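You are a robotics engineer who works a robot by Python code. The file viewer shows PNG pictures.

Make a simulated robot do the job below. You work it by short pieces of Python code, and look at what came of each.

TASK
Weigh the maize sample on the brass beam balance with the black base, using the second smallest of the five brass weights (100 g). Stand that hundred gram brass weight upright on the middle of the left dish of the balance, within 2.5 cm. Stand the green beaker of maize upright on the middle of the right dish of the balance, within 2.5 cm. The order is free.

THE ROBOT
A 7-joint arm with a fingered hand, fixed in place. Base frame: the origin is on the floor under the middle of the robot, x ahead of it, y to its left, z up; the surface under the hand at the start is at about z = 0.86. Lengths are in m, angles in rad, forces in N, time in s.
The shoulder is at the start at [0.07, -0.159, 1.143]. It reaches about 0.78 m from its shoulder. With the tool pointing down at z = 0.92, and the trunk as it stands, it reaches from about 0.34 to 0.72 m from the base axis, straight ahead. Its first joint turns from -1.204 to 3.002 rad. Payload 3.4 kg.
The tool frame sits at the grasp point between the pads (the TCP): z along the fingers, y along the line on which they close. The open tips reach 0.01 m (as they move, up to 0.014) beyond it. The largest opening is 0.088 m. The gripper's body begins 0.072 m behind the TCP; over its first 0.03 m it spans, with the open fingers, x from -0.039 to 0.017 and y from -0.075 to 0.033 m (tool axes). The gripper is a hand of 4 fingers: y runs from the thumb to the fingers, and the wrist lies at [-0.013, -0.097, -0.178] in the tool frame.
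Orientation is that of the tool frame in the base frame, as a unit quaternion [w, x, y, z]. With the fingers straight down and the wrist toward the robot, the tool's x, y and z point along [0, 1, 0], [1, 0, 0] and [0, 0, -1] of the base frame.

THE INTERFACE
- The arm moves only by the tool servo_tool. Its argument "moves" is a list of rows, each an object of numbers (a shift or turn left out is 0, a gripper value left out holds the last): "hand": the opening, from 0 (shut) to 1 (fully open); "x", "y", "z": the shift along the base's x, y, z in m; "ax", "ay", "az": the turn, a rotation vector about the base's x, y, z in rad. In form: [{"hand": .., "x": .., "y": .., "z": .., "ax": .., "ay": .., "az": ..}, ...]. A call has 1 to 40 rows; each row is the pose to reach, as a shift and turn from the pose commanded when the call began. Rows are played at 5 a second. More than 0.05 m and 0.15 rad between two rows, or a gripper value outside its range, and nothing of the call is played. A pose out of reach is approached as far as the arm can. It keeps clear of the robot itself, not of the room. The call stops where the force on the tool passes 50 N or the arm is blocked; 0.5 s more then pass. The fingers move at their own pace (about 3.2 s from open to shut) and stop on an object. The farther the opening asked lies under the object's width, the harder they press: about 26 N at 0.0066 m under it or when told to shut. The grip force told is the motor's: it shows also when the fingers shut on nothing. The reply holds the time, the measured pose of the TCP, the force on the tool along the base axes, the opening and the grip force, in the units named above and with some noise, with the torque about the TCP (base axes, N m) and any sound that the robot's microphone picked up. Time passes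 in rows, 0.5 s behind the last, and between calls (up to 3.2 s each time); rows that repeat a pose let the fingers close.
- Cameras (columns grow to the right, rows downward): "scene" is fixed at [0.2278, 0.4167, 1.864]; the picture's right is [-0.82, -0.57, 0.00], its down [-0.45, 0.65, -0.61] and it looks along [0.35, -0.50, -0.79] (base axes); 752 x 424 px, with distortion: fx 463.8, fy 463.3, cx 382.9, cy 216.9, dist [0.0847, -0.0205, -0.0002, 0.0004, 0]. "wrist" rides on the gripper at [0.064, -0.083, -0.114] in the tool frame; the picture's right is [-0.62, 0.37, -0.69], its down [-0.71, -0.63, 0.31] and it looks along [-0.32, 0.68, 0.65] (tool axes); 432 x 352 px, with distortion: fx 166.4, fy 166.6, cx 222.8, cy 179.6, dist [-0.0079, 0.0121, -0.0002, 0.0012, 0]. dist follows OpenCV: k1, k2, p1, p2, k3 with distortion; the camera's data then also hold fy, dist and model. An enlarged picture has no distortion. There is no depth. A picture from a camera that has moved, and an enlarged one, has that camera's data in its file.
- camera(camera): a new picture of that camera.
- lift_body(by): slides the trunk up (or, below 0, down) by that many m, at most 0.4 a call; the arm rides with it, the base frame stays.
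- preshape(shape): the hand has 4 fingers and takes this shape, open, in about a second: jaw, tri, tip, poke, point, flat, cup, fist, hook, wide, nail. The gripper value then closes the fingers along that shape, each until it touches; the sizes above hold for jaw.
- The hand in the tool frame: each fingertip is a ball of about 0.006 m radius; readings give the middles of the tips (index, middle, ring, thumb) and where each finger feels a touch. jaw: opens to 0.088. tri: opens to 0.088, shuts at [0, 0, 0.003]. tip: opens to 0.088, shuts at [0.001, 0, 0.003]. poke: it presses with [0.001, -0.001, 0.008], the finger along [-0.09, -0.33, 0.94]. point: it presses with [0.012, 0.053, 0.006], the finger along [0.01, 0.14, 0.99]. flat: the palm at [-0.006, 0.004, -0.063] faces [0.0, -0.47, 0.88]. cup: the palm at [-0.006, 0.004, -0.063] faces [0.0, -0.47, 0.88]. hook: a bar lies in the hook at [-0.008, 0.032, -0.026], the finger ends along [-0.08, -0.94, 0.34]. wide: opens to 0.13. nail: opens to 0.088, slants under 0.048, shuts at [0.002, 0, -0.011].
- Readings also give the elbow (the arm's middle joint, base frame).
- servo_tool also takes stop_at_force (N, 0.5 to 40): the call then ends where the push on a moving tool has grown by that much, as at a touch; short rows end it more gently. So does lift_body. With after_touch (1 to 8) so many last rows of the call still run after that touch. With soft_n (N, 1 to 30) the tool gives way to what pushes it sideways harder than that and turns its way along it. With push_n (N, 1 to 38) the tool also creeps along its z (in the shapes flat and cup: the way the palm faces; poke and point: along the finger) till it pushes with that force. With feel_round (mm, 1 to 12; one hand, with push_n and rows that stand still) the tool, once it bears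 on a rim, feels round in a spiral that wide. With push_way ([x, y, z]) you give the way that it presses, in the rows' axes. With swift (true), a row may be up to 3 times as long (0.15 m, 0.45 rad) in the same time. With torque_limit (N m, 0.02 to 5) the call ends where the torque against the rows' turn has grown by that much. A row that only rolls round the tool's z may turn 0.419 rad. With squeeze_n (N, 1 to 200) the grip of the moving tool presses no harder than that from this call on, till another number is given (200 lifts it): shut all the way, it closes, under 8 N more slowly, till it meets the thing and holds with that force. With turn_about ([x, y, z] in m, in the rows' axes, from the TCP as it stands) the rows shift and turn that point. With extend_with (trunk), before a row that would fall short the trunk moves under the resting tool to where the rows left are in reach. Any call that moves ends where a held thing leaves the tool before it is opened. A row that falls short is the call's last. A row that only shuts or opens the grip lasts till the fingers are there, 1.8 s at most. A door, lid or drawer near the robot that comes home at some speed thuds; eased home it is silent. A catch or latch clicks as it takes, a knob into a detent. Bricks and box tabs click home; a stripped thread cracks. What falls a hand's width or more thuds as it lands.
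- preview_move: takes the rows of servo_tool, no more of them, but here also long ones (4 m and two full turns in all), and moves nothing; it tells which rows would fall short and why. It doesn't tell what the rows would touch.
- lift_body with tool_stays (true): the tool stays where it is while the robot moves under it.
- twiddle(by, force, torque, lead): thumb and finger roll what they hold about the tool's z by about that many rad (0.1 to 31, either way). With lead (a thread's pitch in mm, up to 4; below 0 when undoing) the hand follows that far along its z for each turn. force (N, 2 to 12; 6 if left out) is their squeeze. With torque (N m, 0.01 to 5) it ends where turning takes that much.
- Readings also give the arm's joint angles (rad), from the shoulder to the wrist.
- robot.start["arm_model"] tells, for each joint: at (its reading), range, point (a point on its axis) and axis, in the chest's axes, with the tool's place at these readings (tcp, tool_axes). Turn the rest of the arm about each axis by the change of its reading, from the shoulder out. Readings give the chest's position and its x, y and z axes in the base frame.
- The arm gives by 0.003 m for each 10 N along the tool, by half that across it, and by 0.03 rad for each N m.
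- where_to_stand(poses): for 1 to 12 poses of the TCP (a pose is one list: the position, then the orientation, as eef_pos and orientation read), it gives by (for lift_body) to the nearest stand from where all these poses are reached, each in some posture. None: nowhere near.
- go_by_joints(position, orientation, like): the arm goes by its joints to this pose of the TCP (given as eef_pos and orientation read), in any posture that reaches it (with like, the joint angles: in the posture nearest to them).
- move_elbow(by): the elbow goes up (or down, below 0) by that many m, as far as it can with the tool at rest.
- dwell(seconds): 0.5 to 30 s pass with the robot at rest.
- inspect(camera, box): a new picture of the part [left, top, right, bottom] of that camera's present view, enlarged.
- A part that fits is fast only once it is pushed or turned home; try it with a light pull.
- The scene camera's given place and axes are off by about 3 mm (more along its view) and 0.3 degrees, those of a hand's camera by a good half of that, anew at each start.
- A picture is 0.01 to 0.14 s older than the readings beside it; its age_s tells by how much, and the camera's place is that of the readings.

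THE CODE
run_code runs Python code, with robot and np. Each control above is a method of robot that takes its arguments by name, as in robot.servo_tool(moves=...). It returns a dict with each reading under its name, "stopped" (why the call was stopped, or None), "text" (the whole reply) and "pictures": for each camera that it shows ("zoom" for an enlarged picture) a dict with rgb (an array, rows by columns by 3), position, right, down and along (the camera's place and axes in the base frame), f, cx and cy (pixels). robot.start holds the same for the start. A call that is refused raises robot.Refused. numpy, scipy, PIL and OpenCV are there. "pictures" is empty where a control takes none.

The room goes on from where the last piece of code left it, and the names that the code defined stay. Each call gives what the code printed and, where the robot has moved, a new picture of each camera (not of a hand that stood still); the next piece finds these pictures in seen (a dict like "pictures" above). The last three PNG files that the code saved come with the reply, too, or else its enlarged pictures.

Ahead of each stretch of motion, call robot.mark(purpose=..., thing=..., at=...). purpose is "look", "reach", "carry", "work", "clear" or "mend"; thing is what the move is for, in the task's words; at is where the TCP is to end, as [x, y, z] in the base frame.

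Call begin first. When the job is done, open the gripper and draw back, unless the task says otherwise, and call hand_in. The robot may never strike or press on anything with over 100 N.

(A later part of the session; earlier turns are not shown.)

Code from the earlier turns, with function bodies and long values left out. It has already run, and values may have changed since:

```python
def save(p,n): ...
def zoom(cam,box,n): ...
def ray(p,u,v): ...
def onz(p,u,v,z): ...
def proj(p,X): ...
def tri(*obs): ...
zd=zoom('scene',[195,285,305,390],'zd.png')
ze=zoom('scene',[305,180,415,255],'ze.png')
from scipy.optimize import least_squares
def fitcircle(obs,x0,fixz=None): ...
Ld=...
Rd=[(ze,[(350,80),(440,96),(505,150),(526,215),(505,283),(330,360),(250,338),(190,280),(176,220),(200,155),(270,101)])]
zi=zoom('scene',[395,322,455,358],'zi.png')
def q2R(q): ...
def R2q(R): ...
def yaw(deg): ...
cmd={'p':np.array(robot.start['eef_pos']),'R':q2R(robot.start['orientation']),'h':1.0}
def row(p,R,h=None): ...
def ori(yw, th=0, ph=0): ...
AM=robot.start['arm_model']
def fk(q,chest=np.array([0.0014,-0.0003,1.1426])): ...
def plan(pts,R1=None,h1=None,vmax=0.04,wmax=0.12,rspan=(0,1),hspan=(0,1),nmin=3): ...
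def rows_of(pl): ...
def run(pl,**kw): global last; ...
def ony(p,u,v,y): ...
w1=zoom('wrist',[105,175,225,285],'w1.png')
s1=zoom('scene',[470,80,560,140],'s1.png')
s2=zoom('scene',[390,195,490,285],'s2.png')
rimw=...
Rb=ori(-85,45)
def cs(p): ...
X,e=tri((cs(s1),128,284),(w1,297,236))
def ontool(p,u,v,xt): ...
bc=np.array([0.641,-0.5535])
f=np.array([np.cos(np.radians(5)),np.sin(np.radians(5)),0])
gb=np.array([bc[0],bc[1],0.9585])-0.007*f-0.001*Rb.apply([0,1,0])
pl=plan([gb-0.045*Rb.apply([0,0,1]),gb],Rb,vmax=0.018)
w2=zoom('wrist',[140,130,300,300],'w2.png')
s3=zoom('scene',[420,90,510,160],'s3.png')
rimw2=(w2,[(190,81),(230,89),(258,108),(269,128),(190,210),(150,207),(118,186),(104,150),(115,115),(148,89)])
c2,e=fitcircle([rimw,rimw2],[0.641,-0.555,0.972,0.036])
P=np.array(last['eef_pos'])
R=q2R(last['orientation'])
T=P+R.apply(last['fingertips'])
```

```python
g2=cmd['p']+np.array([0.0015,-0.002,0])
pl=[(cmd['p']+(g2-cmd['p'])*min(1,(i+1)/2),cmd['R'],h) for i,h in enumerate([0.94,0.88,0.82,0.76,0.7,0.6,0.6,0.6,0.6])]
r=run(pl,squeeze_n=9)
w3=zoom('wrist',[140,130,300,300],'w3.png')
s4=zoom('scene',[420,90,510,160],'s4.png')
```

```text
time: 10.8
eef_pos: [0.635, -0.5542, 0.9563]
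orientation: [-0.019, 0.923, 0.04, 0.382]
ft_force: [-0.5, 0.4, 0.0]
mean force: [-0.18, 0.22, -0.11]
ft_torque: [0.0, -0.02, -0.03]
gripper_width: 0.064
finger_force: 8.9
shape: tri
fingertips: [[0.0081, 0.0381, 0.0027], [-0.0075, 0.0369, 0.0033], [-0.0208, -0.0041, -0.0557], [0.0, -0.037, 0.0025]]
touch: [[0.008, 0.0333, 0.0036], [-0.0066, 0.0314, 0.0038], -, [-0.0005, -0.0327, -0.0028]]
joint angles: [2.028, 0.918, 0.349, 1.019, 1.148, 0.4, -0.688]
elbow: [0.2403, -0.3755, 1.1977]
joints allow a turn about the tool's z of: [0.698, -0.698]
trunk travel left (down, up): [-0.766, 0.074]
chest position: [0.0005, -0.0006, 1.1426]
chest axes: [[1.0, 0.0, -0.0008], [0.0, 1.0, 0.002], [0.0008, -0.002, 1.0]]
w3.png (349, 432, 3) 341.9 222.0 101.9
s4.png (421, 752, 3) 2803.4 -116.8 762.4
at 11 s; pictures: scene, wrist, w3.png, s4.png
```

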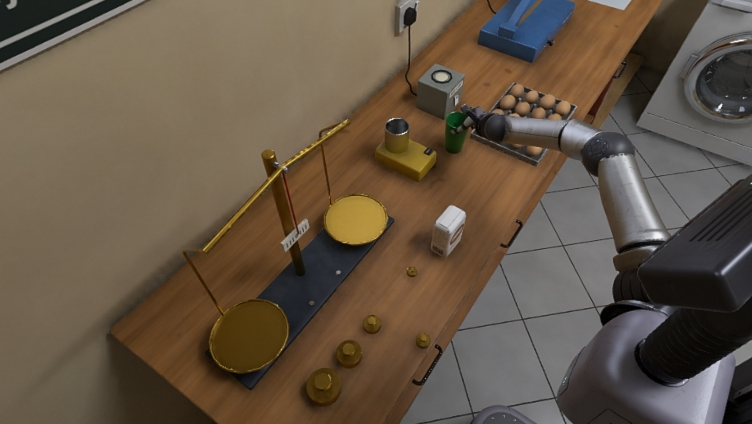

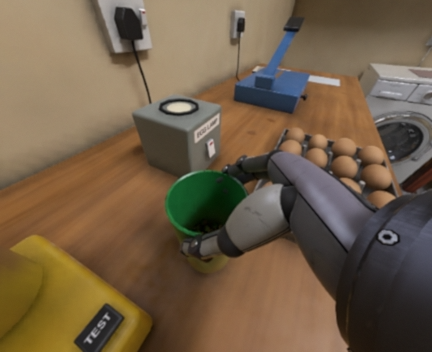

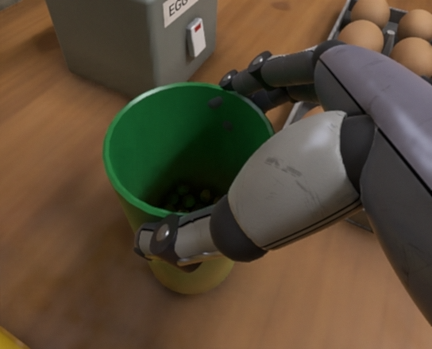

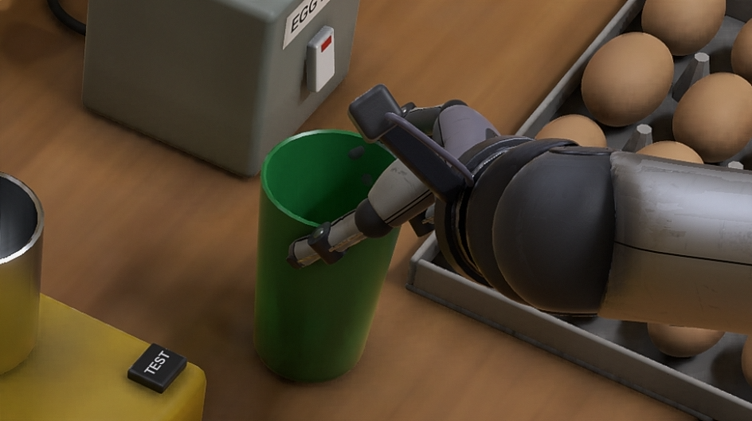

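```python
cR,e=fitcircle([(cs(ze),Rd[0][1])],[0.7,-0.14,0.9,0.08],0.905);cL,e2=fitcircle([(cs(zd),Ld[0][1]),Ld[1]],[0.7,0.24,0.9,0.08]);print(cR,cL,e2)
robot.mark(purpose='carry',thing='green beaker of maize',at=[0.695,-0.14,0.975])
p0=cmd['p'].copy()
pl=plan([p0+[-0.002,0,0.03],p0+[-0.006,0.003,0.06]],vmax=0.015)
r=run(pl)
w4=zoom('wrist',[140,130,300,300],'w4.png')
s5=zoom('scene',[420,80,510,150],'s5.png')
```

```text
[ 0.7006 -0.1427  0.9     0.0812] [0.697  0.2404 0.9095 0.0808] 0.0019402433742414238
time: 12.6
eef_pos: [0.6295, -0.5519, 1.0177]
orientation: [-0.018, 0.923, 0.04, 0.382]
ft_force: [0.0, 0.1, -0.6]
ft_torque: [0.02, 0.02, 0.01]
gripper_width: 0.0621
finger_force: 9.6
shape: tri
fingertips: [[0.0071, 0.0382, 0.0029], [-0.0075, 0.0369, 0.0033], [-0.0208, -0.0041, -0.0557], [0.0, -0.037, 0.0025]]
touch: [[0.0079, 0.0342, 0.0037], [-0.0069, 0.0323, 0.0042], -, [0.0003, -0.0326, -0.0032]]
joint angles: [2.241, 0.956, 0.316, 1.105, 1.265, 0.497, -0.887]
elbow: [0.2208, -0.3826, 1.2232]
joints allow a turn about the tool's z of: [0.698, -0.873]
trunk travel left (down, up): [-0.766, 0.074]
chest position: [0.0004, -0.0006, 1.1426]
chest axes: [[1.0, 0.0, -0.0007], [0.0, 1.0, 0.002], [0.0007, -0.002, 1.0]]
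w4.png (349, 432, 3) 341.9 222.0 101.9
s5.png (421, 752, 3) 2803.4 -116.3 821.9
at 13 s; pictures: scene, wrist, w4.png, s5.png
```

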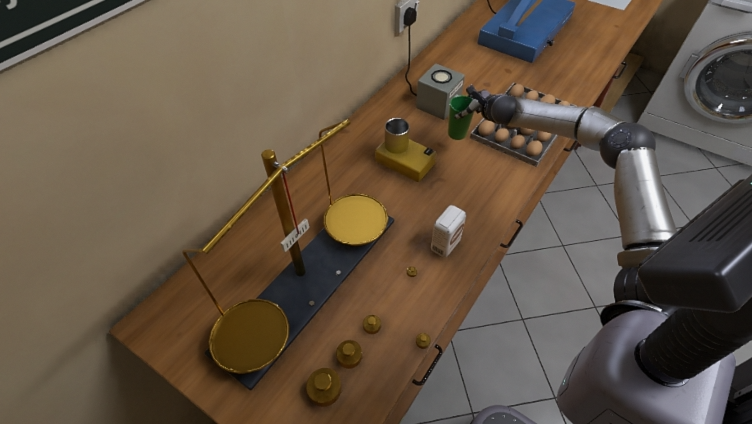

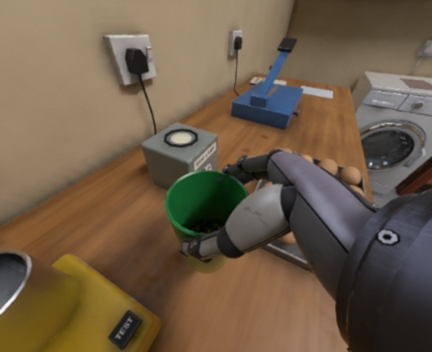

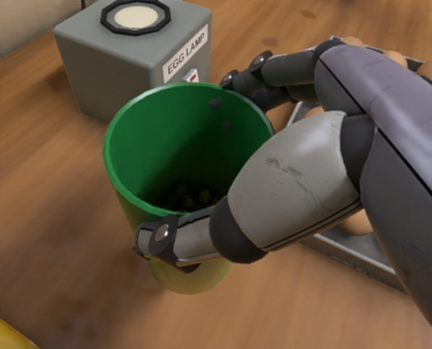

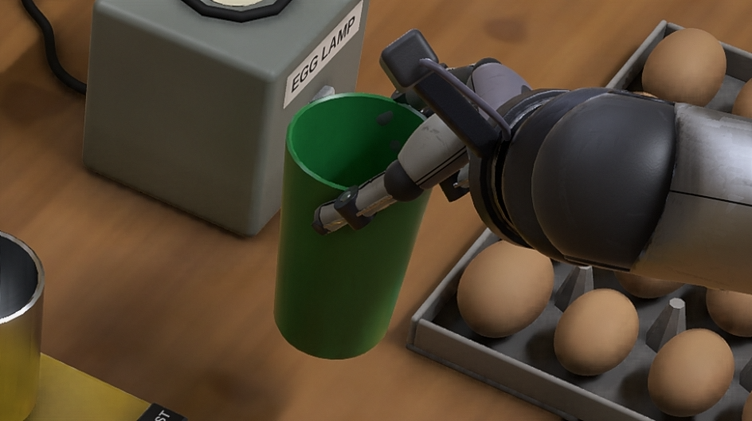

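```python
Rp=ori(-65,45); fp=np.array([np.cos(np.radians(25)),np.sin(np.radians(25)),0])
ab=np.array([0.700,-0.141,1.022])-0.007*fp
pl=plan([[0.615,-0.46,1.05],[0.64,-0.28,1.055],ab],Rp,vmax=0.032)
pv=robot.preview_move(moves=rows_of(pl))['text'];print(len(pl),pv)
if pv.startswith('every'):
    r=run(pl)
    print(robot.dwell(seconds=1.0)['text'])
    w5=zoom('wrist',[110,140,310,340],'w5.png')
    s6=zoom('scene',[295,160,425,260],'s6.png')
```

```text
17 every row is in reach
fingertips at the last pose, as now bent (base frame): [[0.715, -0.174, 1.024], [0.707, -0.177, 1.014], [0.643, -0.162, 1.046], [0.679, -0.108, 1.02]]
time: 16.4
eef_pos: [0.6941, -0.1421, 1.022]
orientation: [-0.086, 0.902, 0.197, 0.373]
ft_force: [-0.4, -0.1, -1.0]
ft_torque: [0.02, 0.02, -0.04]
gripper_width: 0.062
finger_force: 9.2
shape: tri
fingertips: [[0.0071, 0.0382, 0.0029], [-0.0075, 0.0369, 0.0033], [-0.0208, -0.0041, -0.0557], [0.0, -0.037, 0.0025]]
touch: [[0.0079, 0.0341, 0.0033], [-0.0068, 0.0318, 0.004], -, [-0.0004, -0.0331, -0.0025]]
joint angles: [2.15, 0.386, 0.639, 1.473, 1.075, 0.852, -0.337]
elbow: [0.3053, -0.2489, 1.2676]
joints allow a turn about the tool's z of: [1.571, -1.571]
trunk travel left (down, up): [-0.766, 0.074]
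chest position: [0.0013, -0.0018, 1.1431]
chest axes: [[1.0, 0.0, -0.0011], [0.0, 1.0, 0.001], [0.0011, -0.001, 1.0]]
time: 17.4
eef_pos: [0.6941, -0.1421, 1.0221]
orientation: [-0.085, 0.902, 0.197, 0.373]
ft_force: [0.9, 0.1, -1.4]
mean force: [-0.02, -0.07, -0.63]
ft_torque: [-0.02, 0.0, 0.01]
gripper_width: 0.0642
finger_force: 8.4
shape: tri
fingertips: [[0.0071, 0.0382, 0.0029], [-0.0069, 0.0358, 0.0032], [-0.0208, -0.0041, -0.0557], [0.0, -0.037, 0.0025]]
touch: [[0.0084, 0.034, 0.0025], [-0.0074, 0.0316, 0.0032], -, [0.0004, -0.0329, -0.005]]
joint angles: [2.15, 0.386, 0.639, 1.475, 1.073, 0.852, -0.337]
elbow: [0.3053, -0.2489, 1.2676]
trunk travel left (down, up): [-0.766, 0.074]
chest position: [0.0013, -0.0018, 1.1431]
chest axes: [[1.0, 0.0, -0.0011], [0.0, 1.0, 0.001], [0.0011, -0.001, 1.0]]
w5.png (349, 432, 3) 291.6 238.7 69.3
s6.png (421, 752, 3) 1950.3 471.7 239.1
at 17 s; pictures: scene, wrist, w5.png, s6.png
```

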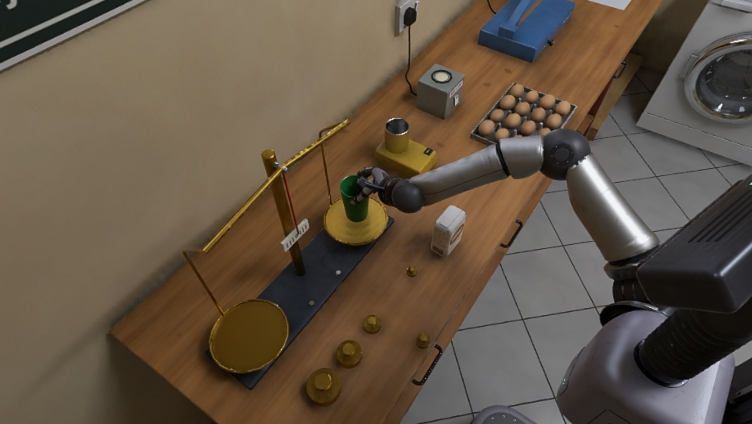

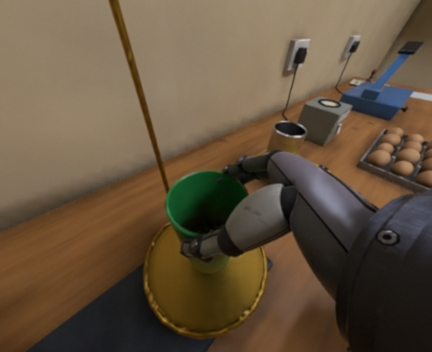

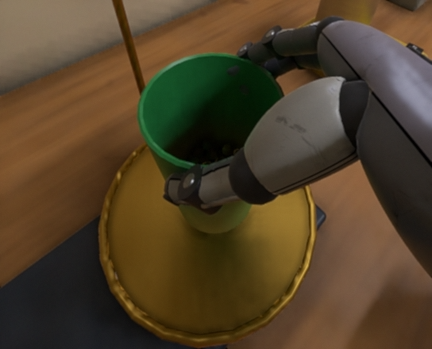

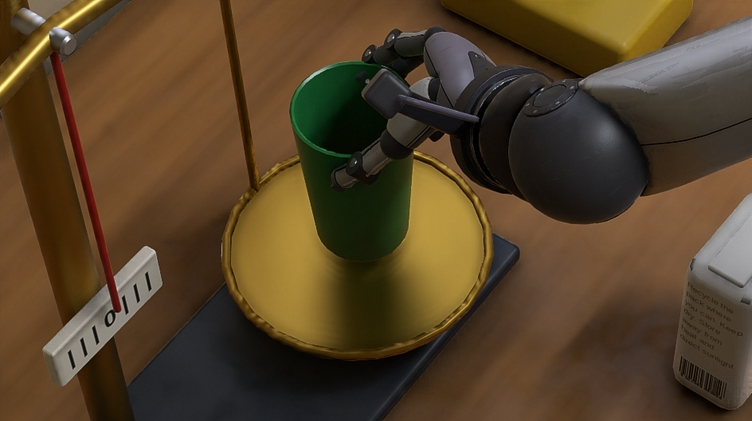

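```python
Rw=(w5,[(135,155),(110,193),(103,240),(114,285),(150,325),(200,341),(255,325),(295,283),(313,230),(309,195)])
cR,e=fitcircle([(cs(ze),Rd[0][1]),Rw],[0.7,-0.14,0.9,0.08]);print(cR,e)
print(fitcircle([(ze,Rd[0][1]),Rw],[0.7,-0.14,0.9,0.08]))
print('base corner',tri((cs(s6),519,250),(w5,326,215)))
bt=[(cs(s6),[(320,240),(335,256),(360,263),(390,255),(406,235)]),(w5,[(182,214),(195,228),(215,234),(238,226),(250,210)])]
print('beaker bottom',fitcircle(bt,[0.7,-0.14,0.925,0.027]))
tp=[(cs(s6),[(345,61),(310,75),(290,107),(303,141),(340,157)]),(w5,[(205,54),(165,68),(139,110),(150,148),(185,165),(255,63),(279,88)])]
print('beaker rim',fitcircle(tp,[0.7,-0.14,1.035,0.036]))
```

```text
[ 0.7005 -0.1401  0.9087  0.0808] 0.0026134257396976113
(array([ 0.7022, -0.1397,  0.91  ,  0.0809]), np.float64(0.0008560117651960353))
base corner (array([ 0.6345, -0.2246,  0.861 ]), [0.0001, 0.0001])
beaker bottom (array([ 0.6976, -0.1435,  0.9246,  0.0272]), np.float64(0.001587198755477602))
beaker rim (array([ 0.6958, -0.14  ,  1.0399,  0.0352]), np.float64(0.0018486206559481244))
at 17 s; pictures: none, as the robot has not moved
```

```python
p0=cmd['p'].copy();pl=[]
for dz in np.arange(0.005,0.0601,0.005):
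    k=min(1,dz/0.02);a=max(0,dz-0.022)/0.19
    pl.append((p0+[0.001*k,0.001*k+0.029*a+0.095*a*a,-dz],cmd['R'],None))
r=run(pl,stop_at_force=2.5)
w6=zoom('wrist',[110,140,310,340],'w6.png')
s7=zoom('scene',[295,160,425,260],'s7.png')
```

```text
time: 19.9
eef_pos: [0.6943, -0.1381, 0.9831]
orientation: [-0.085, 0.902, 0.197, 0.373]
ft_force: [0.5, 0.6, -0.5]
ft_torque: [0.04, -0.02, 0.03]
gripper_width: 0.0652
finger_force: 8.8
shape: tri
fingertips: [[0.0083, 0.0373, 0.0024], [-0.007, 0.0372, 0.0034], [-0.0208, -0.0041, -0.0557], [0.0, -0.037, 0.0025]]
touch: [[0.0079, 0.0338, 0.0026], [-0.0067, 0.0314, 0.0035], -, [-0.0001, -0.033, -0.0051]]
joint angles: [2.065, 0.356, 0.623, 1.452, 0.99, 0.84, -0.236]
elbow: [0.315, -0.238, 1.2511]
joints allow a turn about the tool's z of: [1.745, -3.142]
trunk travel left (down, up): [-0.766, 0.074]
chest position: [0.0013, -0.0019, 1.143]
chest axes: [[1.0, 0.0, -0.001], [0.0, 1.0, 0.0011], [0.001, -0.0011, 1.0]]
stopped in row 10: the force on the tool changed by as much as was asked; the commanded pose now lies on the row's line, as far along as the tool got
w6.png (349, 432, 3) 291.6 238.7 69.3
s7.png (421, 752, 3) 1950.3 471.7 239.1
at 20 s; pictures: scene, wrist, w6.png, s7.png
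```

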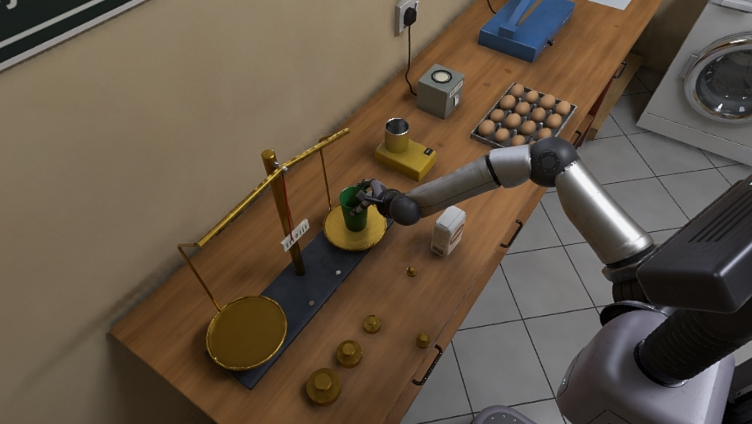

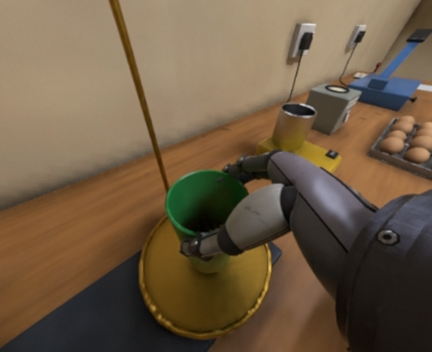

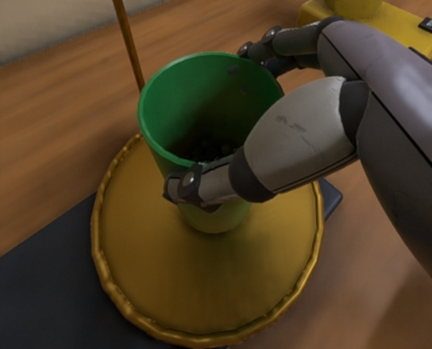

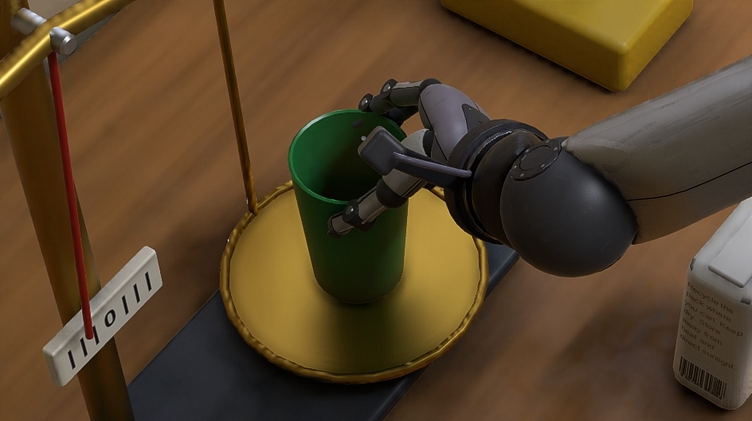

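```python
r=robot.dwell(seconds=1.0);print(r['mean force'],r['eef_pos'])
u=np.array([np.cos(np.radians(38)),np.sin(np.radians(38)),0])
for th,ph in ((42,3),(43,8),(48,5),(55,3)):
    w=ori(0,th,ph).apply([-0.013,-0.097,-0.178]);az=np.degrees(np.arctan2(-w[1],-w[0]));yw=38-az
    for sh in (0,0.005,0.01,0.015,0.02):
        ps=[(np.array([0.701,0.242,0.95])-sh*u).tolist()+R2q(ori(yw,th,ph)),(np.array([0.701,0.2365,0.895])-sh*u).tolist()+R2q(ori(yw,th,ph))]
        print(th,ph,round(yw,1),round(np.hypot(*w[:2]),4),sh,robot.where_to_stand(poses=ps)['text'])
```

```text
[0.12, -0.24, -0.11] [0.6941, -0.1394, 0.9831]
42 3 -13.3 0.1651 0 by: None
42 3 -13.3 0.1651 0.005 by: None
42 3 -13.3 0.1651 0.01 by: None
42 3 -13.3 0.1651 0.015 by: None
42 3 -13.3 0.1651 0.02 by: None
43 8 -11.2 0.1729 0 by: None
43 8 -11.2 0.1729 0.005 by: None
43 8 -11.2 0.1729 0.01 by: None
43 8 -11.2 0.1729 0.015 by: None
43 8 -11.2 0.1729 0.02 by: None
48 5 -15.0 0.1765 0 by: None
48 5 -15.0 0.1765 0.005 by: None
48 5 -15.0 0.1765 0.01 by: None
48 5 -15.0 0.1765 0.015 by: None
48 5 -15.0 0.1765 0.02 by: None
55 3 -18.4 0.1839 0 by: None
55 3 -18.4 0.1839 0.005 by: None
55 3 -18.4 0.1839 0.01 by: None
55 3 -18.4 0.1839 0.015 by: None
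55 3 -18.4 0.1839 0.02 by: -0.1
at 21 s; pictures: scene, wrist
```

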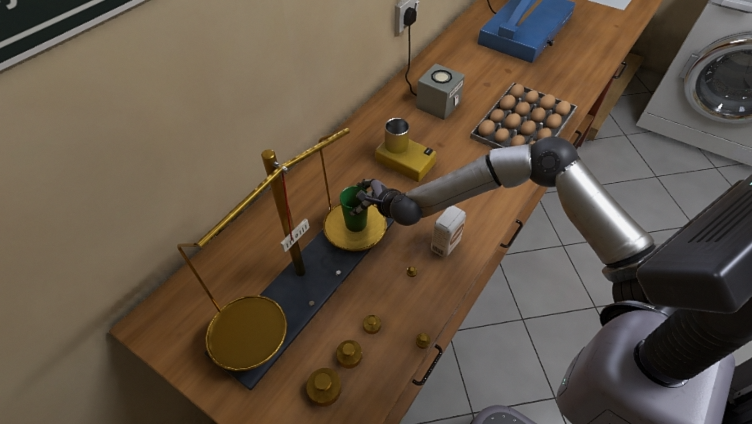

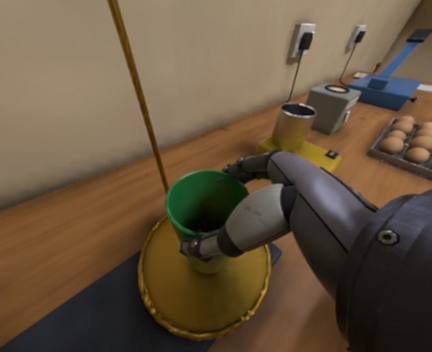

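```python
from scipy.optimize import minimize
rng=np.array(AM['range'])
def ik(p,R,q0,dz,mar=0.0,wr=0.5):
    ch=np.array([0.0014,-0.0003,1.1426+dz])
    def res(q):
        t,Rq,_=fk(q,ch);return np.r_[t-p,wr*(Rq*R.inv()).as_rotvec(),1e-4*(q-q0)]
    s=least_squares(res,np.clip(q0,rng[:,0]+mar+1e-3,rng[:,1]-mar-1e-3),bounds=(rng[:,0]+mar,rng[:,1]-mar))
    return s.x,np.linalg.norm(s.fun[:3])
print(fk(np.array(r['joint angles']))[0])
import time
for th,ph in ((42,3),(48,5),(55,3),(65,3),(75,0),(0,35),(0,50),(30,25)):
    w=ori(0,th,ph).apply([-0.013,-0.097,-0.178]);az=np.degrees(np.arctan2(-w[1],-w[0]));yw=39-az
    q,e=ik(np.array([0.701,0.239,0.915]),ori(yw,th,ph),np.array([1.6,-0.35,1.5,0.3,1.5,0.6,-1.0]),0.915+w[2]-1.1426)
    res=[]
    t0=time.time()
    for sh in (0,0.005,0.01,0.015,0.02,0.025,0.03,0.04):
        t=robot.where_to_stand(poses=[(np.array([0.701,0.239,0.915])-sh*u).tolist()+R2q(ori(yw,th,ph))])['text']
        if 'None' not in t: res=[sh,t];break
    print(th,ph,round(yw,1),round(np.hypot(*w[:2]),4),q,round(e,4),res,round(time.time()-t0,1))
```

```text
[ 0.694  -0.139   0.9835]
42 3 -12.3 0.1651 [ 1.5673 -0.4014  1.5794  0.2514  1.3214  0.6122 -1.9117] 0.0071 [0.04, 'by: -0.1'] 1.3
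48 5 -14.0 0.1765 [ 1.6267 -0.3117  1.3451  0.4335  1.3763  0.5007 -1.6333] 0.0 [0.03, 'by: -0.1'] 1.2
55 3 -17.4 0.1839 [ 1.6734 -0.2358  1.2682  0.5961  1.2385  0.4457 -1.2715] 0.0 [0.02, 'by: -0.1'] 1.1
65 3 -20.0 0.1946 [ 1.6578 -0.1461  1.3671  0.7526  0.8124  0.4243 -0.8373] 0.0 [0.01, 'by: -0.2'] 0.5
75 0 -22.0 0.2003 [ 1.5583 -0.1004  1.5961  0.8214  0.4931  0.4519 -0.6396] 0.0 [0.005, 'by: -0.2'] 0.3
0 35 34.9 0.182 [ 1.71   -0.2678  1.1304  0.5649  1.3578  0.2413 -2.414 ] 0.0 [0.02, 'by: -0.1'] 0.8
0 50 35.3 0.1991 [ 1.657  -0.116   1.3808  0.8089  0.1041  0.2936 -1.4536] 0.0 [0.005, 'by: -0.2'] 0.3
30 25 5.3 0.1807 [ 1.6794 -0.2711  1.2134  0.5368  1.3066  0.3583 -1.9233] 0.0 [0.025, 'by: -0.1'] 0.9
at 21 s; pictures: scene, wrist
```

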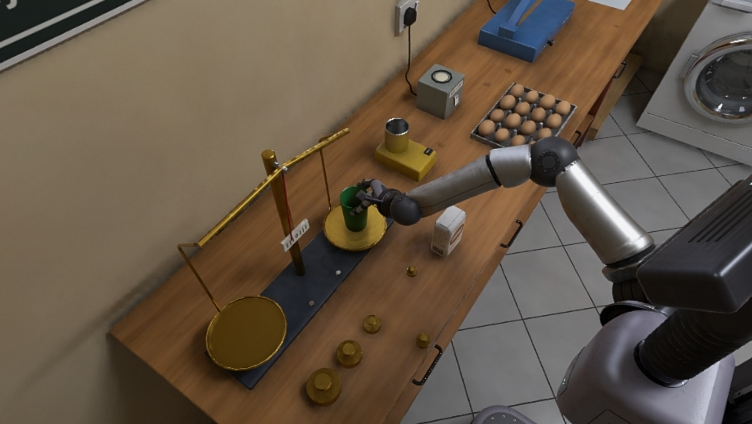

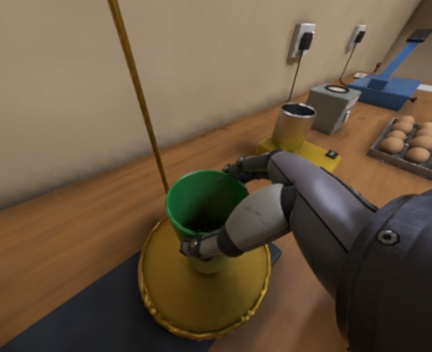

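```python
for th,ph in ((42,3),(45,5),(48,5),(55,3)):
    w=ori(0,th,ph).apply([-0.013,-0.097,-0.178]);az=np.degrees(np.arctan2(-w[1],-w[0]));yw=39-az;Rw_=ori(yw,th,ph)
    dz=1.1426-(0.92+w[2])
    for sh in (0,0.005,0.01,0.015,0.02):
        rows=[row([0.6,-0.15,1.08],cmd['R']),row([0.39,0.025,0.875+dz],Rw_),row([0.5,0.1,0.97+dz],Rw_),row(np.array([0.701,0.242,0.95+dz])-sh*u,Rw_),row(np.array([0.701,0.2365,0.895+dz])-sh*u,Rw_)]
        t=robot.preview_move(moves=rows)['text'].split('\n')[0]
        print(th,ph,round(dz,3),sh,t)
        if t.startswith('every'):break
```

```text
42 3 0.104 0 would fall short: row 2, 4, 5 (row 2: joint 4 at its end (1 is at the shoulder); short by 0.063 m and 0.209 rad; no clear posture reaches the last pose from here; with extend_with the robot looks for a place from which the rows are in reach)
42 3 0.104 0.005 would fall short: row 2, 4 (row 2: joint 4 at its end (1 is at the shoulder); short by 0.063 m and 0.209 rad; another posture of the arm reaches the last pose; with extend_with the robot looks for a place from which the rows are in reach)
42 3 0.104 0.01 would fall short: row 2 (row 2: joint 4 at its end (1 is at the shoulder); short by 0.063 m and 0.209 rad; another posture of the arm reaches the last pose; with extend_with the robot looks for a place from which the rows are in reach)
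42 3 0.104 0.015 would fall short: row 2 (row 2: joint 4 at its end (1 is at the shoulder); short by 0.063 m and 0.209 rad; another posture of the arm reaches the last pose; with extend_with the robot looks for a place from which the rows are in reach)
42 3 0.104 0.02 would fall short: row 2 (row 2: joint 4 at its end (1 is at the shoulder); short by 0.063 m and 0.209 rad; another posture of the arm reaches the last pose; with extend_with the robot looks for a place from which the rows are in reach)
45 5 0.115 0 would fall short: row 2, 4 (row 2: joint 4 at its end (1 is at the shoulder); short by 0.076 m and 0.244 rad; another posture of the arm reaches the last pose; with extend_with the robot looks for a place from which the rows are in reach)
45 5 0.115 0.005 would fall short: row 2 (row 2: joint 4 at its end (1 is at the shoulder); short by 0.076 m and 0.244 rad; another posture of the arm reaches the last pose; with extend_with the robot looks for a place from which the rows are in reach)
45 5 0.115 0.01 would fall short: row 2 (row 2: joint 4 at its end (1 is at the shoulder); short by 0.076 m and 0.244 rad; another posture of the arm reaches the last pose; with extend_with the robot looks for a place from which the rows are in reach)
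45 5 0.115 0.015 would fall short: row 2 (row 2: joint 4 at its end (1 is at the shoulder); short by 0.076 m and 0.244 rad; another posture of the arm reaches the last pose; with extend_with the robot looks for a place from which the rows are in reach)
45 5 0.115 0.02 would fall short: row 2 (row 2: joint 4 at its end (1 is at the shoulder); short by 0.076 m and 0.244 rad; another posture of the arm reaches the last pose; with extend_with the robot looks for a place from which the rows are in reach)
48 5 0.122 0 would fall short: row 2, 3 (row 2: joint 4 at its end (1 is at the shoulder); short by 0.082 m and 0.244 rad; another posture of the arm reaches the last pose; with extend_with the robot looks for a place from which the rows are in reach)
48 5 0.122 0.005 would fall short: row 2, 3 (row 2: joint 4 at its end (1 is at the shoulder); short by 0.082 m and 0.244 rad; another posture of the arm reaches the last pose; with extend_with the robot looks for a place from which the rows are in reach)
48 5 0.122 0.01 would fall short: row 2, 3 (row 2: joint 4 at its end (1 is at the shoulder); short by 0.082 m and 0.244 rad; another posture of the arm reaches the last pose; with extend_with the robot looks for a place from which the rows are in reach)
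48 5 0.122 0.015 would fall short: row 2, 3 (row 2: joint 4 at its end (1 is at the shoulder); short by 0.082 m and 0.244 rad; another posture of the arm reaches the last pose; with extend_with the robot looks for a place from which the rows are in reach)
48 5 0.122 0.02 would fall short: row 2, 3 (row 2: joint 4 at its end (1 is at the shoulder); short by 0.082 m and 0.244 rad; another posture of the arm reaches the last pose; with extend_with the robot looks for a place from which the rows are in reach)
55 3 0.136 0 would fall short: row 2, 3 (row 2: joint 4 at its end (1 is at the shoulder); short by 0.091 m and 0.279 rad; another posture of the arm reaches the last pose; with extend_with the robot looks for a place from which the rows are in reach)
55 3 0.136 0.005 would fall short: row 2, 3 (row 2: joint 4 at its end (1 is at the shoulder); short by 0.091 m and 0.279 rad; another posture of the arm reaches the last pose; with extend_with the robot looks for a place from which the rows are in reach)
55 3 0.136 0.01 would fall short: row 2, 3 (row 2: joint 4 at its end (1 is at the shoulder); short by 0.091 m and 0.279 rad; another posture of the arm reaches the last pose; with extend_with the robot looks for a place from which the rows are in reach)
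55 3 0.136 0.015 would fall short: row 2, 3 (row 2: joint 4 at its end (1 is at the shoulder); short by 0.091 m and 0.279 rad; another posture of the arm reaches the last pose; with extend_with the robot looks for a place from which the rows are in reach)
55 3 0.136 0.02 would fall short: row 2, 3 (row 2: joint 4 at its end (1 is at the shoulder); short by 0.091 m and 0.279 rad; another posture of the arm reaches the last pose; with extend_with the robot looks for a place from which the rows are in reach)
at 21 s; pictures: scene, wrist
```

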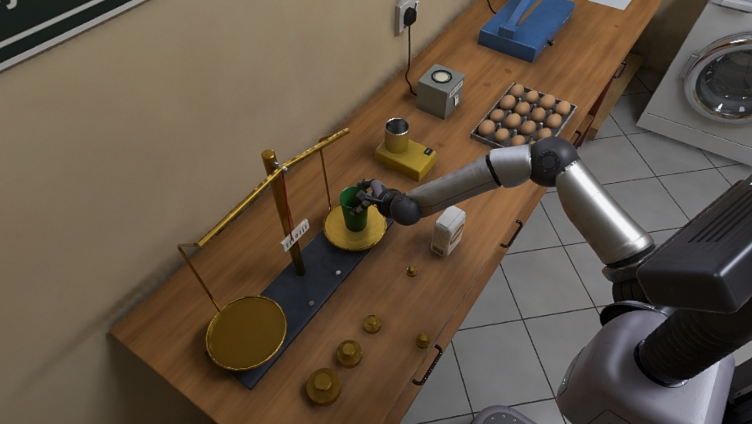

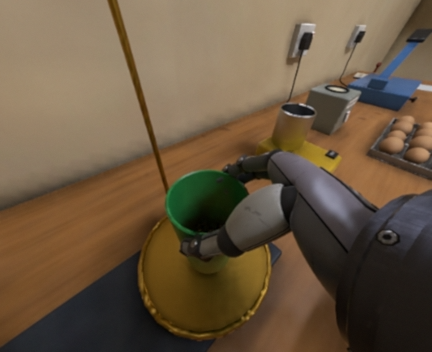

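```python
th,ph=45,4;dz=0.115
q0=np.array(r['joint angles'])
for yw in (10,20,30,40):
    Rk=ori(yw,th,ph);Rl=ori(-13,th,ph+2)
    rows=[row(cmd['p']-0.07*cmd['R'].apply([0,0,1]),cmd['R']),row([0.40,-0.01,0.92+dz],Rk),row([0.39,0.025,0.872+dz],Rk),row([0.40,0.035,0.96+dz],Rk),row([0.55,0.14,0.98+dz],ori((yw-13)/2,th,ph+1)),row(np.array([0.701,0.242,0.955+dz])-0.005*u,Rl),row(np.array([0.701,0.2365,0.895+dz])-0.005*u,Rl)]
    t=robot.preview_move(moves=rows)['text'].split('\n')[0]
    q,e=ik(np.array([0.39,0.025,0.872]),Rk,q0,-dz,0.1)
    print(yw,t,q,round(e,4),fk(q,np.array([0,0,1.1426-dz]))[2][[3,5]])
for z in (0.858,0.86,0.862):
    print('100 bottom',z,fitcircle([(cs(zi),[(275,262),(300,298),(355,315),(400,301),(425,272)])],[0.39,0.02,0.86,0.015],z)[0])
print('salt',[onz(cs(s2),a,b,0.975) for a,b in ((425,48),(497,88),(415,172),(352,130))])
```

```text
10 every row is in reach [ 2.2293  0.8851  0.6718  2.4133  0.1871  0.3709 -0.5366] 0.0101 [[ 0.2338 -0.3637  1.1272]
 [ 0.3199 -0.1246  0.9801]]
20 every row is in reach [ 2.233   0.9201  0.6664  2.357   0.3404  0.1555 -0.8049] 0.0 [[ 0.2277 -0.3703  1.1232]
 [ 0.3362 -0.137   0.9817]]
30 every row is in reach [ 2.2655  0.846   0.6115  2.2441  0.3595 -0.0932 -0.8803] 0.0 [[ 0.236  -0.357   1.1367]
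 [ 0.3652 -0.1437  0.9817]]
40 every row is in reach [ 2.2602  0.7629  0.5906  2.1222  0.3326 -0.3229 -0.912 ] 0.0 [[ 0.2487 -0.3403  1.1454]
 [ 0.3949 -0.1452  0.9817]]
100 bottom 0.858 [0.3892 0.0244 0.8599 0.0155]
100 bottom 0.86 [0.3888 0.0252 0.8598 0.0155]
100 bottom 0.862 [0.3885 0.026  0.8582 0.0155]
salt [array([ 0.4994, -0.2672,  0.975 ]), array([ 0.4555, -0.2653,  0.975 ]), array([ 0.4636, -0.1944,  0.975 ]), array([ 0.5032, -0.1989,  0.975 ])]
at 21 s; pictures: scene, wrist
```

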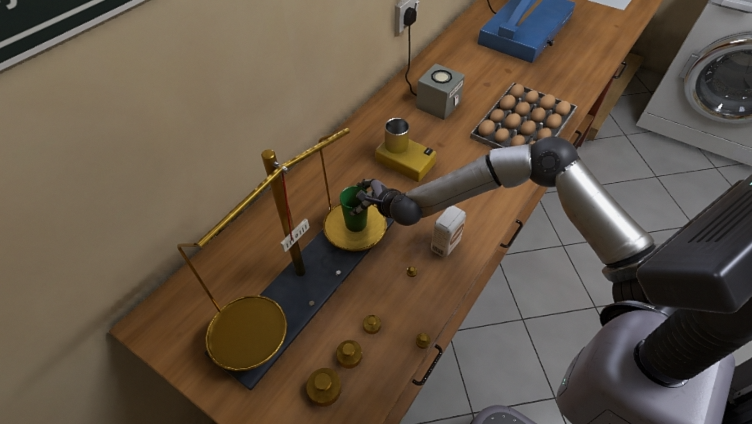

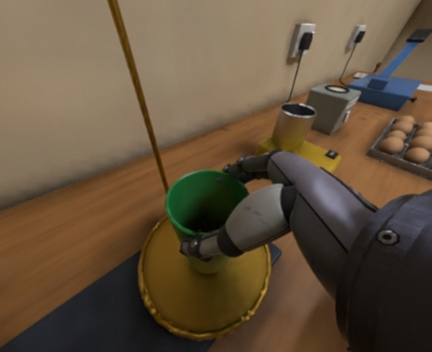

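```python
cmd['p']=np.array([0.6941,-0.1394,0.9831])
back=cmd['p']-0.075*cmd['R'].apply([0,0,1])
end=back+[-0.035,0.01,0.008]
robot.mark(purpose='clear',thing='green beaker of maize',at=end.tolist())
pl=[(cmd['p'],cmd['R'],h) for h in (0.8,0.9,1.0)]
cmd['h']=1.0
pl+=plan([cmd['p']-0.035*cmd['R'].apply([0,0,1]),back,end],h1=1.0,vmax=0.02)
r=run(pl)
s8=zoom('scene',[295,160,425,260],'s8.png')
s9=zoom('scene',[195,280,305,385],'s9.png')
```

```text
time: 25.4
eef_pos: [0.612, -0.1519, 1.0438]
orientation: [-0.085, 0.902, 0.197, 0.375]
ft_force: [-0.4, -0.6, 0.3]
ft_torque: [0.01, -0.01, -0.03]
gripper_width: 0.0834
finger_force: 0.1
shape: tri
fingertips: [[0.0081, 0.0492, 0.0015], [-0.0074, 0.0501, 0.0028], [-0.0206, -0.0066, -0.0471], [-0.0006, -0.0497, 0.0016]]
joint angles: [2.384, 0.538, 0.583, 1.895, 0.986, 0.977, -0.188]
elbow: [0.2582, -0.2893, 1.3084]
joints allow a turn about the tool's z of: [4.887, -1.745]
trunk travel left (down, up): [-0.766, 0.074]
chest position: [0.0009, -0.0018, 1.1431]
chest axes: [[1.0, 0.0, -0.0007], [0.0, 1.0, 0.0011], [0.0007, -0.0011, 1.0]]
s8.png (421, 752, 3) 1950.3 471.7 239.1
s9.png (421, 752, 3) 1877.0 906.7 -252.4
at 25 s; pictures: scene, wrist, s8.png, s9.png
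```

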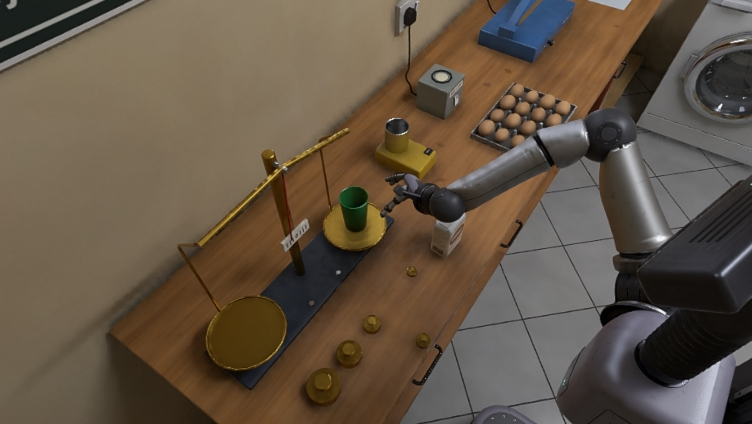

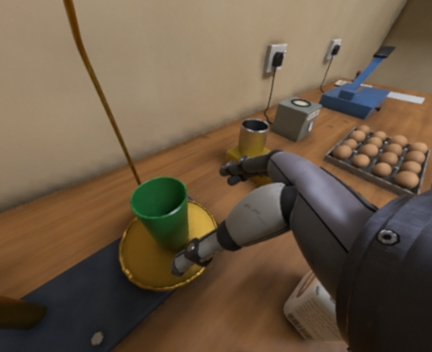

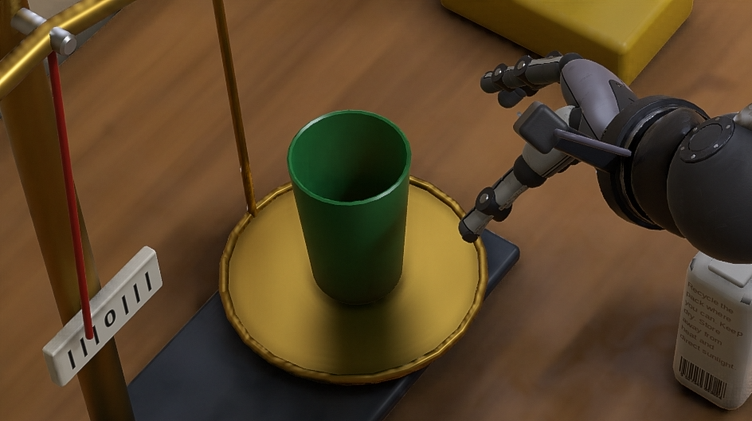

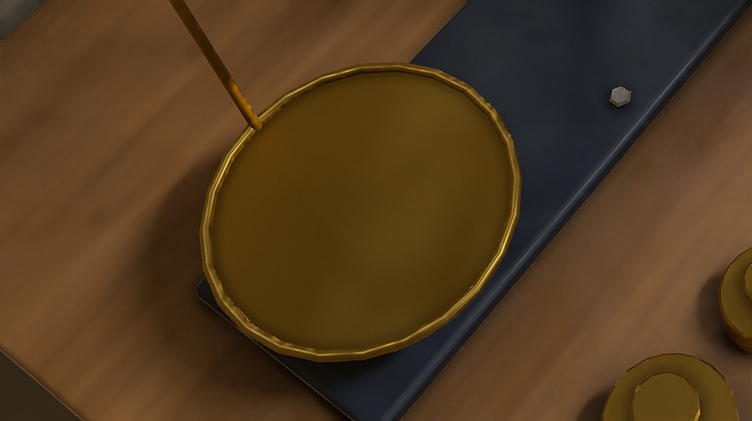

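```python
Rk=ori(0,45,4)
robot.mark(purpose='reach',thing='hundred gram brass weight',at=[0.389,0.023,0.872])
pl=plan([[0.48,-0.03,1.02],[0.389,0.008,0.912]],Rk,h1=0.6,vmax=0.035)
pv=robot.preview_move(moves=rows_of(pl)+[row([0.389,0.023,0.87],Rk),row([0.40,0.035,0.96],Rk)])['text'];print(len(pl),pv)
if pv.startswith('every'):
    r=robot.preshape(shape='tip');print(r['fingertips'])
    r=run(pl)
    w7=zoom('wrist',[130,170,290,320],'w7.png')
    s10=zoom('scene',[380,295,480,365],'s10.png')
```

```text
13 every row is in reach
fingertips at the last pose, as now bent (base frame): [[0.448, 0.043, 0.968], [0.45, 0.033, 0.956], [0.393, -0.012, 0.978], [0.35, 0.036, 0.955]]
[[0.0012, 0.0491, 0.002], [-0.0067, -0.0032, -0.0376], [-0.0206, -0.0066, -0.0471], [-0.0006, -0.0497, 0.0016]]
time: 29.6
eef_pos: [0.3891, 0.01, 0.9123]
orientation: [-0.246, 0.642, 0.665, 0.292]
ft_force: [0.6, -0.7, 0.1]
ft_torque: [0.0, 0.05, 0.02]
gripper_width: 0.052
finger_force: 0.1
shape: tip
fingertips: [[0.0001, 0.0311, 0.0036], [-0.0075, -0.0031, -0.0403], [-0.0206, -0.0066, -0.0471], [-0.0002, -0.0321, 0.0027]]
joint angles: [2.035, 0.782, 0.536, 2.449, -0.25, 0.731, -0.159]
elbow: [0.2684, -0.3457, 1.2176]
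joints allow a turn about the tool's z of: [6.109, -0.698]
trunk travel left (down, up): [-0.766, 0.074]
chest position: [0.0013, -0.0007, 1.1434]
chest axes: [[1.0, 0.0, -0.0004], [0.0, 1.0, 0.0012], [0.0004, -0.0012, 1.0]]
w7.png (349, 432, 3) 388.1 246.2 22.2
s10.png (421, 752, 3) 2813.3 92.1 -471.5
at 30 s; pictures: scene, wrist, w7.png, s10.png
```

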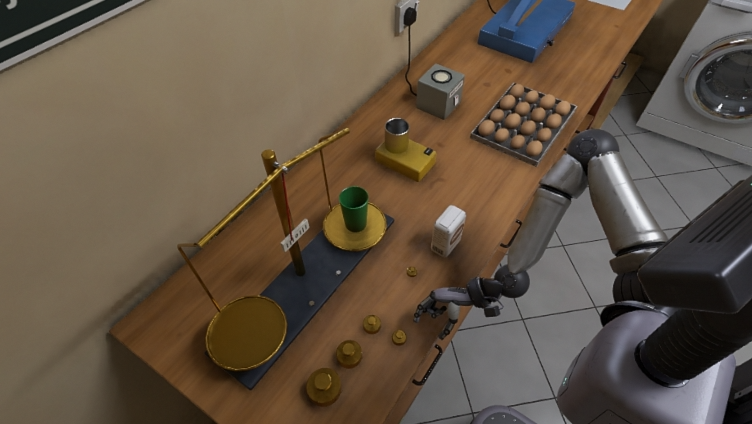

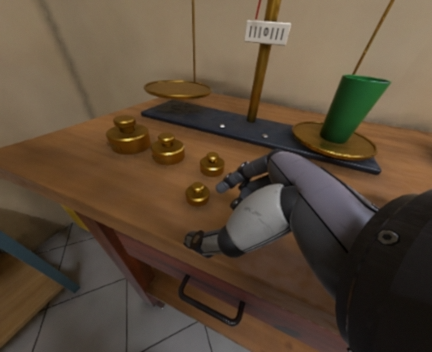

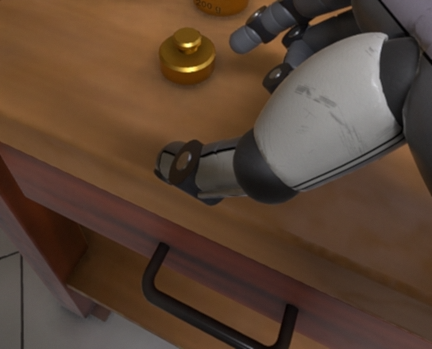

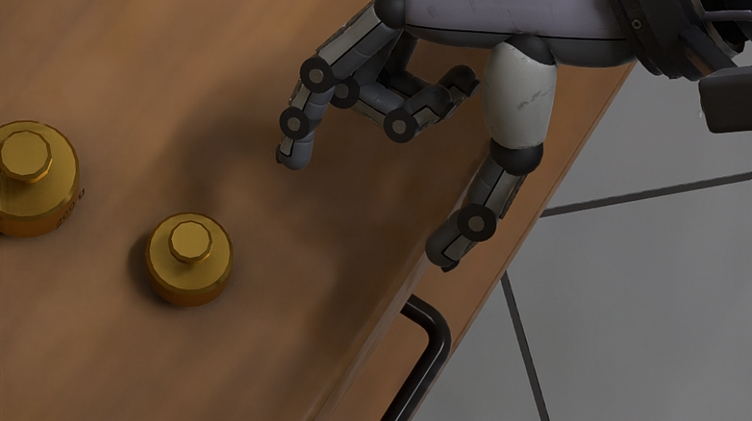

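```python
P=np.array(last['eef_pos']);R=q2R(last['orientation']);T=P+R.apply(last['fingertips']);print(T,np.degrees((R*Rk.inv()).as_rotvec()))
print('lowest planned z',min(w[0][2] for w in pl))
print(proj(cs(s10),T),proj(w7,T))
w8=zoom('wrist',[165,145,240,215],'w8.png')
s11=zoom('scene',[355,310,430,355],'s11.png')
w9=zoom('wrist',[130,50,240,130],'w9.png')
```

```text
[[ 0.4203  0.0128  0.9121]
 [ 0.3845 -0.0237  0.9354]
 [ 0.3814 -0.0378  0.9307]
 [ 0.3572  0.0116  0.9079]] [-0.2629 -0.1574  0.2864]
lowest planned z 0.912
[[286.8476 154.6595]
 [429.0227 102.2284]
 [455.0042  83.1184]
 [436.9054 250.773 ]] [[245.9742  43.8554]
 [315.1435  94.4982]
 [352.8766 125.821 ]
 [179.8956 168.1122]]
w8.png (349, 432, 3) 829.5 317.4 172.6
s11.png (421, 752, 3) 4382.0 286.0 -876.7
w9.png (349, 432, 3) 651.6 364.6 525.1
at 30 s; pictures: w8.png, s11.png, w9.png
```

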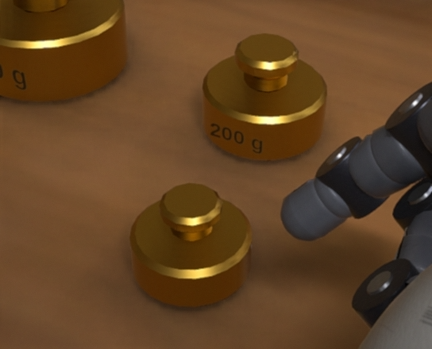

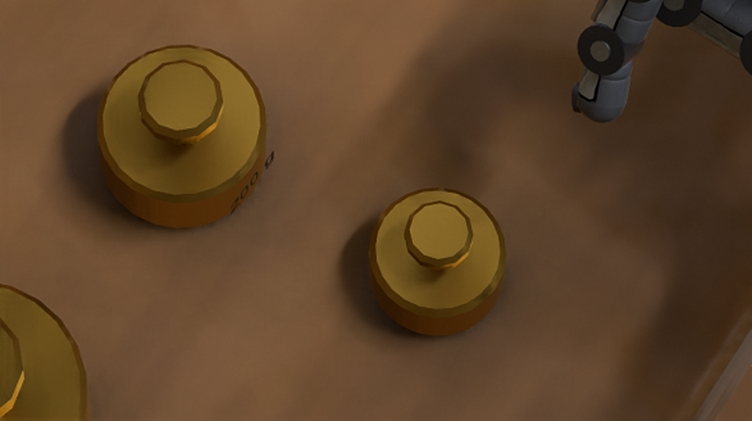

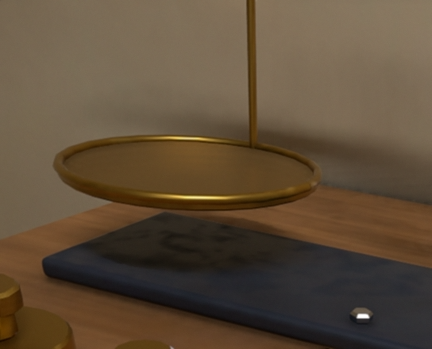

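```python
for nm,g in (('raw',lambda p:p),('corr',cs)):
    print(nm,'knob top',tri((g(s11),439,232),(w8,191,200)))
    print(' body top',fitcircle([(g(s11),[(437,188),(485,206),(506,252),(487,298),(440,317),(392,299),(369,255),(388,207)]),(w8,[(131,240),(145,266),(190,280),(235,264),(251,238),(240,210),(145,208)])],[0.436,0.05,0.875,0.016]))
    print(' bottom',fitcircle([(g(s11),[(378,300),(400,326),(436,336),(472,326),(495,300)]),(w8,[(136,278),(152,298),(190,308),(228,296),(244,274)])],[0.436,0.05,0.86,0.016]))
    print(' 200 knob',tri((g(s11),181,98),(w8,267,48)))
    print(' 200 bottom',fitcircle([(g(s11),[(108,185),(135,215),(182,228),(228,215),(256,183)]),(w8,[(208,135),(228,154),(262,161),(298,154),(319,135)])],[0.506,0.06,0.86,0.02]))
    print(' hanger foot',tri((g(s9),256,126),(w9,254,145)))
    print(' L dish',fitcircle([(g(s9),[(390,67),(460,85),(508,140),(515,205),(485,280),(410,340),(330,355),(260,333),(215,275),(208,210),(235,148),(310,84)]),(w9,[(58,160),(100,142),(170,138),(290,153),(316,175),(270,196),(200,198),(120,191),(75,177)])],[0.7,0.24,0.93,0.08]))
    print(' mid DIP',R.inv().apply(tri((g(s10),401,126),(w8,379,283))[0]-P))
print('mid PIP',ontool(s10,343,91,-0.003),'ring',ontool(s10,395,85,-0.02))
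print('table edge',onz(s10,330,395,0.859),onz(s10,420,260,0.859))
```

```text
raw knob top (array([0.4385, 0.0519, 0.8874]), [0.0011, 0.0011])
 body top (array([0.4384, 0.0518, 0.8755, 0.0162]), np.float64(0.0016694296731953277))
 bottom (array([0.4381, 0.0525, 0.8617, 0.0144]), np.float64(0.0014118364285441807))
 200 knob (array([0.5066, 0.0614, 0.8931]), [0.0011, 0.0011])
 200 bottom (array([0.5066, 0.0619, 0.8613, 0.0186]), np.float64(0.00127892024483537))
 hanger foot (array([0.779 , 0.2445, 0.9309]), [0.0004, 0.0004])
 L dish (array([0.6992, 0.2434, 0.9306, 0.0808]), np.float64(0.0027847355088247427))
 mid DIP [ 0.0008  0.0029 -0.0287]
corr knob top (array([0.4358, 0.0516, 0.8889]), [0.0, 0.0])
 body top (array([0.4358, 0.0515, 0.8771, 0.016 ]), np.float64(0.0004064456179511608))
 bottom (array([0.4356, 0.0522, 0.8648, 0.0151]), np.float64(0.00028379053338298266))
 200 knob (array([0.5035, 0.061 , 0.8945]), [0.0002, 0.0002])
 200 bottom (array([0.5035, 0.0614, 0.8644, 0.0194]), np.float64(0.0003992275677056935))
 hanger foot (array([0.7758, 0.2432, 0.9313]), [0.0001, 0.0001])
 L dish (array([0.6961, 0.2423, 0.9313, 0.0805]), np.float64(0.0021452523018963138))
 mid DIP [ 0.0027 -0.     -0.0303]
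mid PIP [-0.003   0.0283 -0.0276] ring [-0.02    0.015  -0.0342]
table edge [0.3709 0.0608 0.859 ] [ 0.3706 -0.0024  0.859 ]
at 30 s; pictures: none, as the robot has not moved
```

```python
Rk=ori(-14,48,2)
gw=np.array([0.4368,0.0517,0.8712])-Rk.apply([0,-0.0005,0.0032])
cmd['p']=P.copy()
robot.mark(purpose='reach',thing='hundred gram brass weight',at=gw.tolist())
pl=plan([[0.422,0.035,0.907],[0.434,0.046,0.891],gw],Rk,h1=0.56,vmax=0.008,hspan=(0,0.5))
pv=robot.preview_move(moves=rows_of(pl))['text'];print(gw,len(pl),pv)
if pv.startswith('every'):
    r=run(pl,stop_at_force=3)
    w10=zoom('wrist',[165,165,265,265],'w10.png')
    s12=zoom('scene',[365,310,440,360],'s12.png')
```

```text
[0.4366 0.0493 0.8734] 15 every row is in reach
fingertips at the last pose, as now bent (base frame): [[0.467, 0.043, 0.871], [0.424, 0.016, 0.894], [0.418, 0.002, 0.889], [0.406, 0.058, 0.87]]
time: 34.0
eef_pos: [0.4364, 0.0473, 0.8738]
orientation: [-0.236, 0.715, 0.57, 0.329]
ft_force: [0.5, -0.6, 0.0]
ft_torque: [-0.02, 0.0, 0.01]
gripper_width: 0.0502
finger_force: 0.2
shape: tip
fingertips: [[0.0002, 0.0298, 0.0034], [-0.0069, -0.0028, -0.0387], [-0.0213, -0.0062, -0.046], [-0.0003, -0.0309, 0.0035]]
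joint angles: [1.77, 0.532, 0.726, 2.236, -0.094, 1.0, -0.024]
elbow: [0.3196, -0.2814, 1.1742]
joints allow a turn about the tool's z of: [5.934, -4.887]
trunk travel left (down, up): [-0.766, 0.074]
chest position: [0.0007, -0.0017, 1.144]
chest axes: [[1.0, 0.0, -0.0006], [0.0, 1.0, 0.001], [0.0006, -0.001, 1.0]]
w10.png (349, 432, 3) 580.8 243.5 50.9
s12.png (421, 752, 3) 3948.8 210.0 -790.0
at 34 s; pictures: scene, wrist, w10.png, s12.png
```

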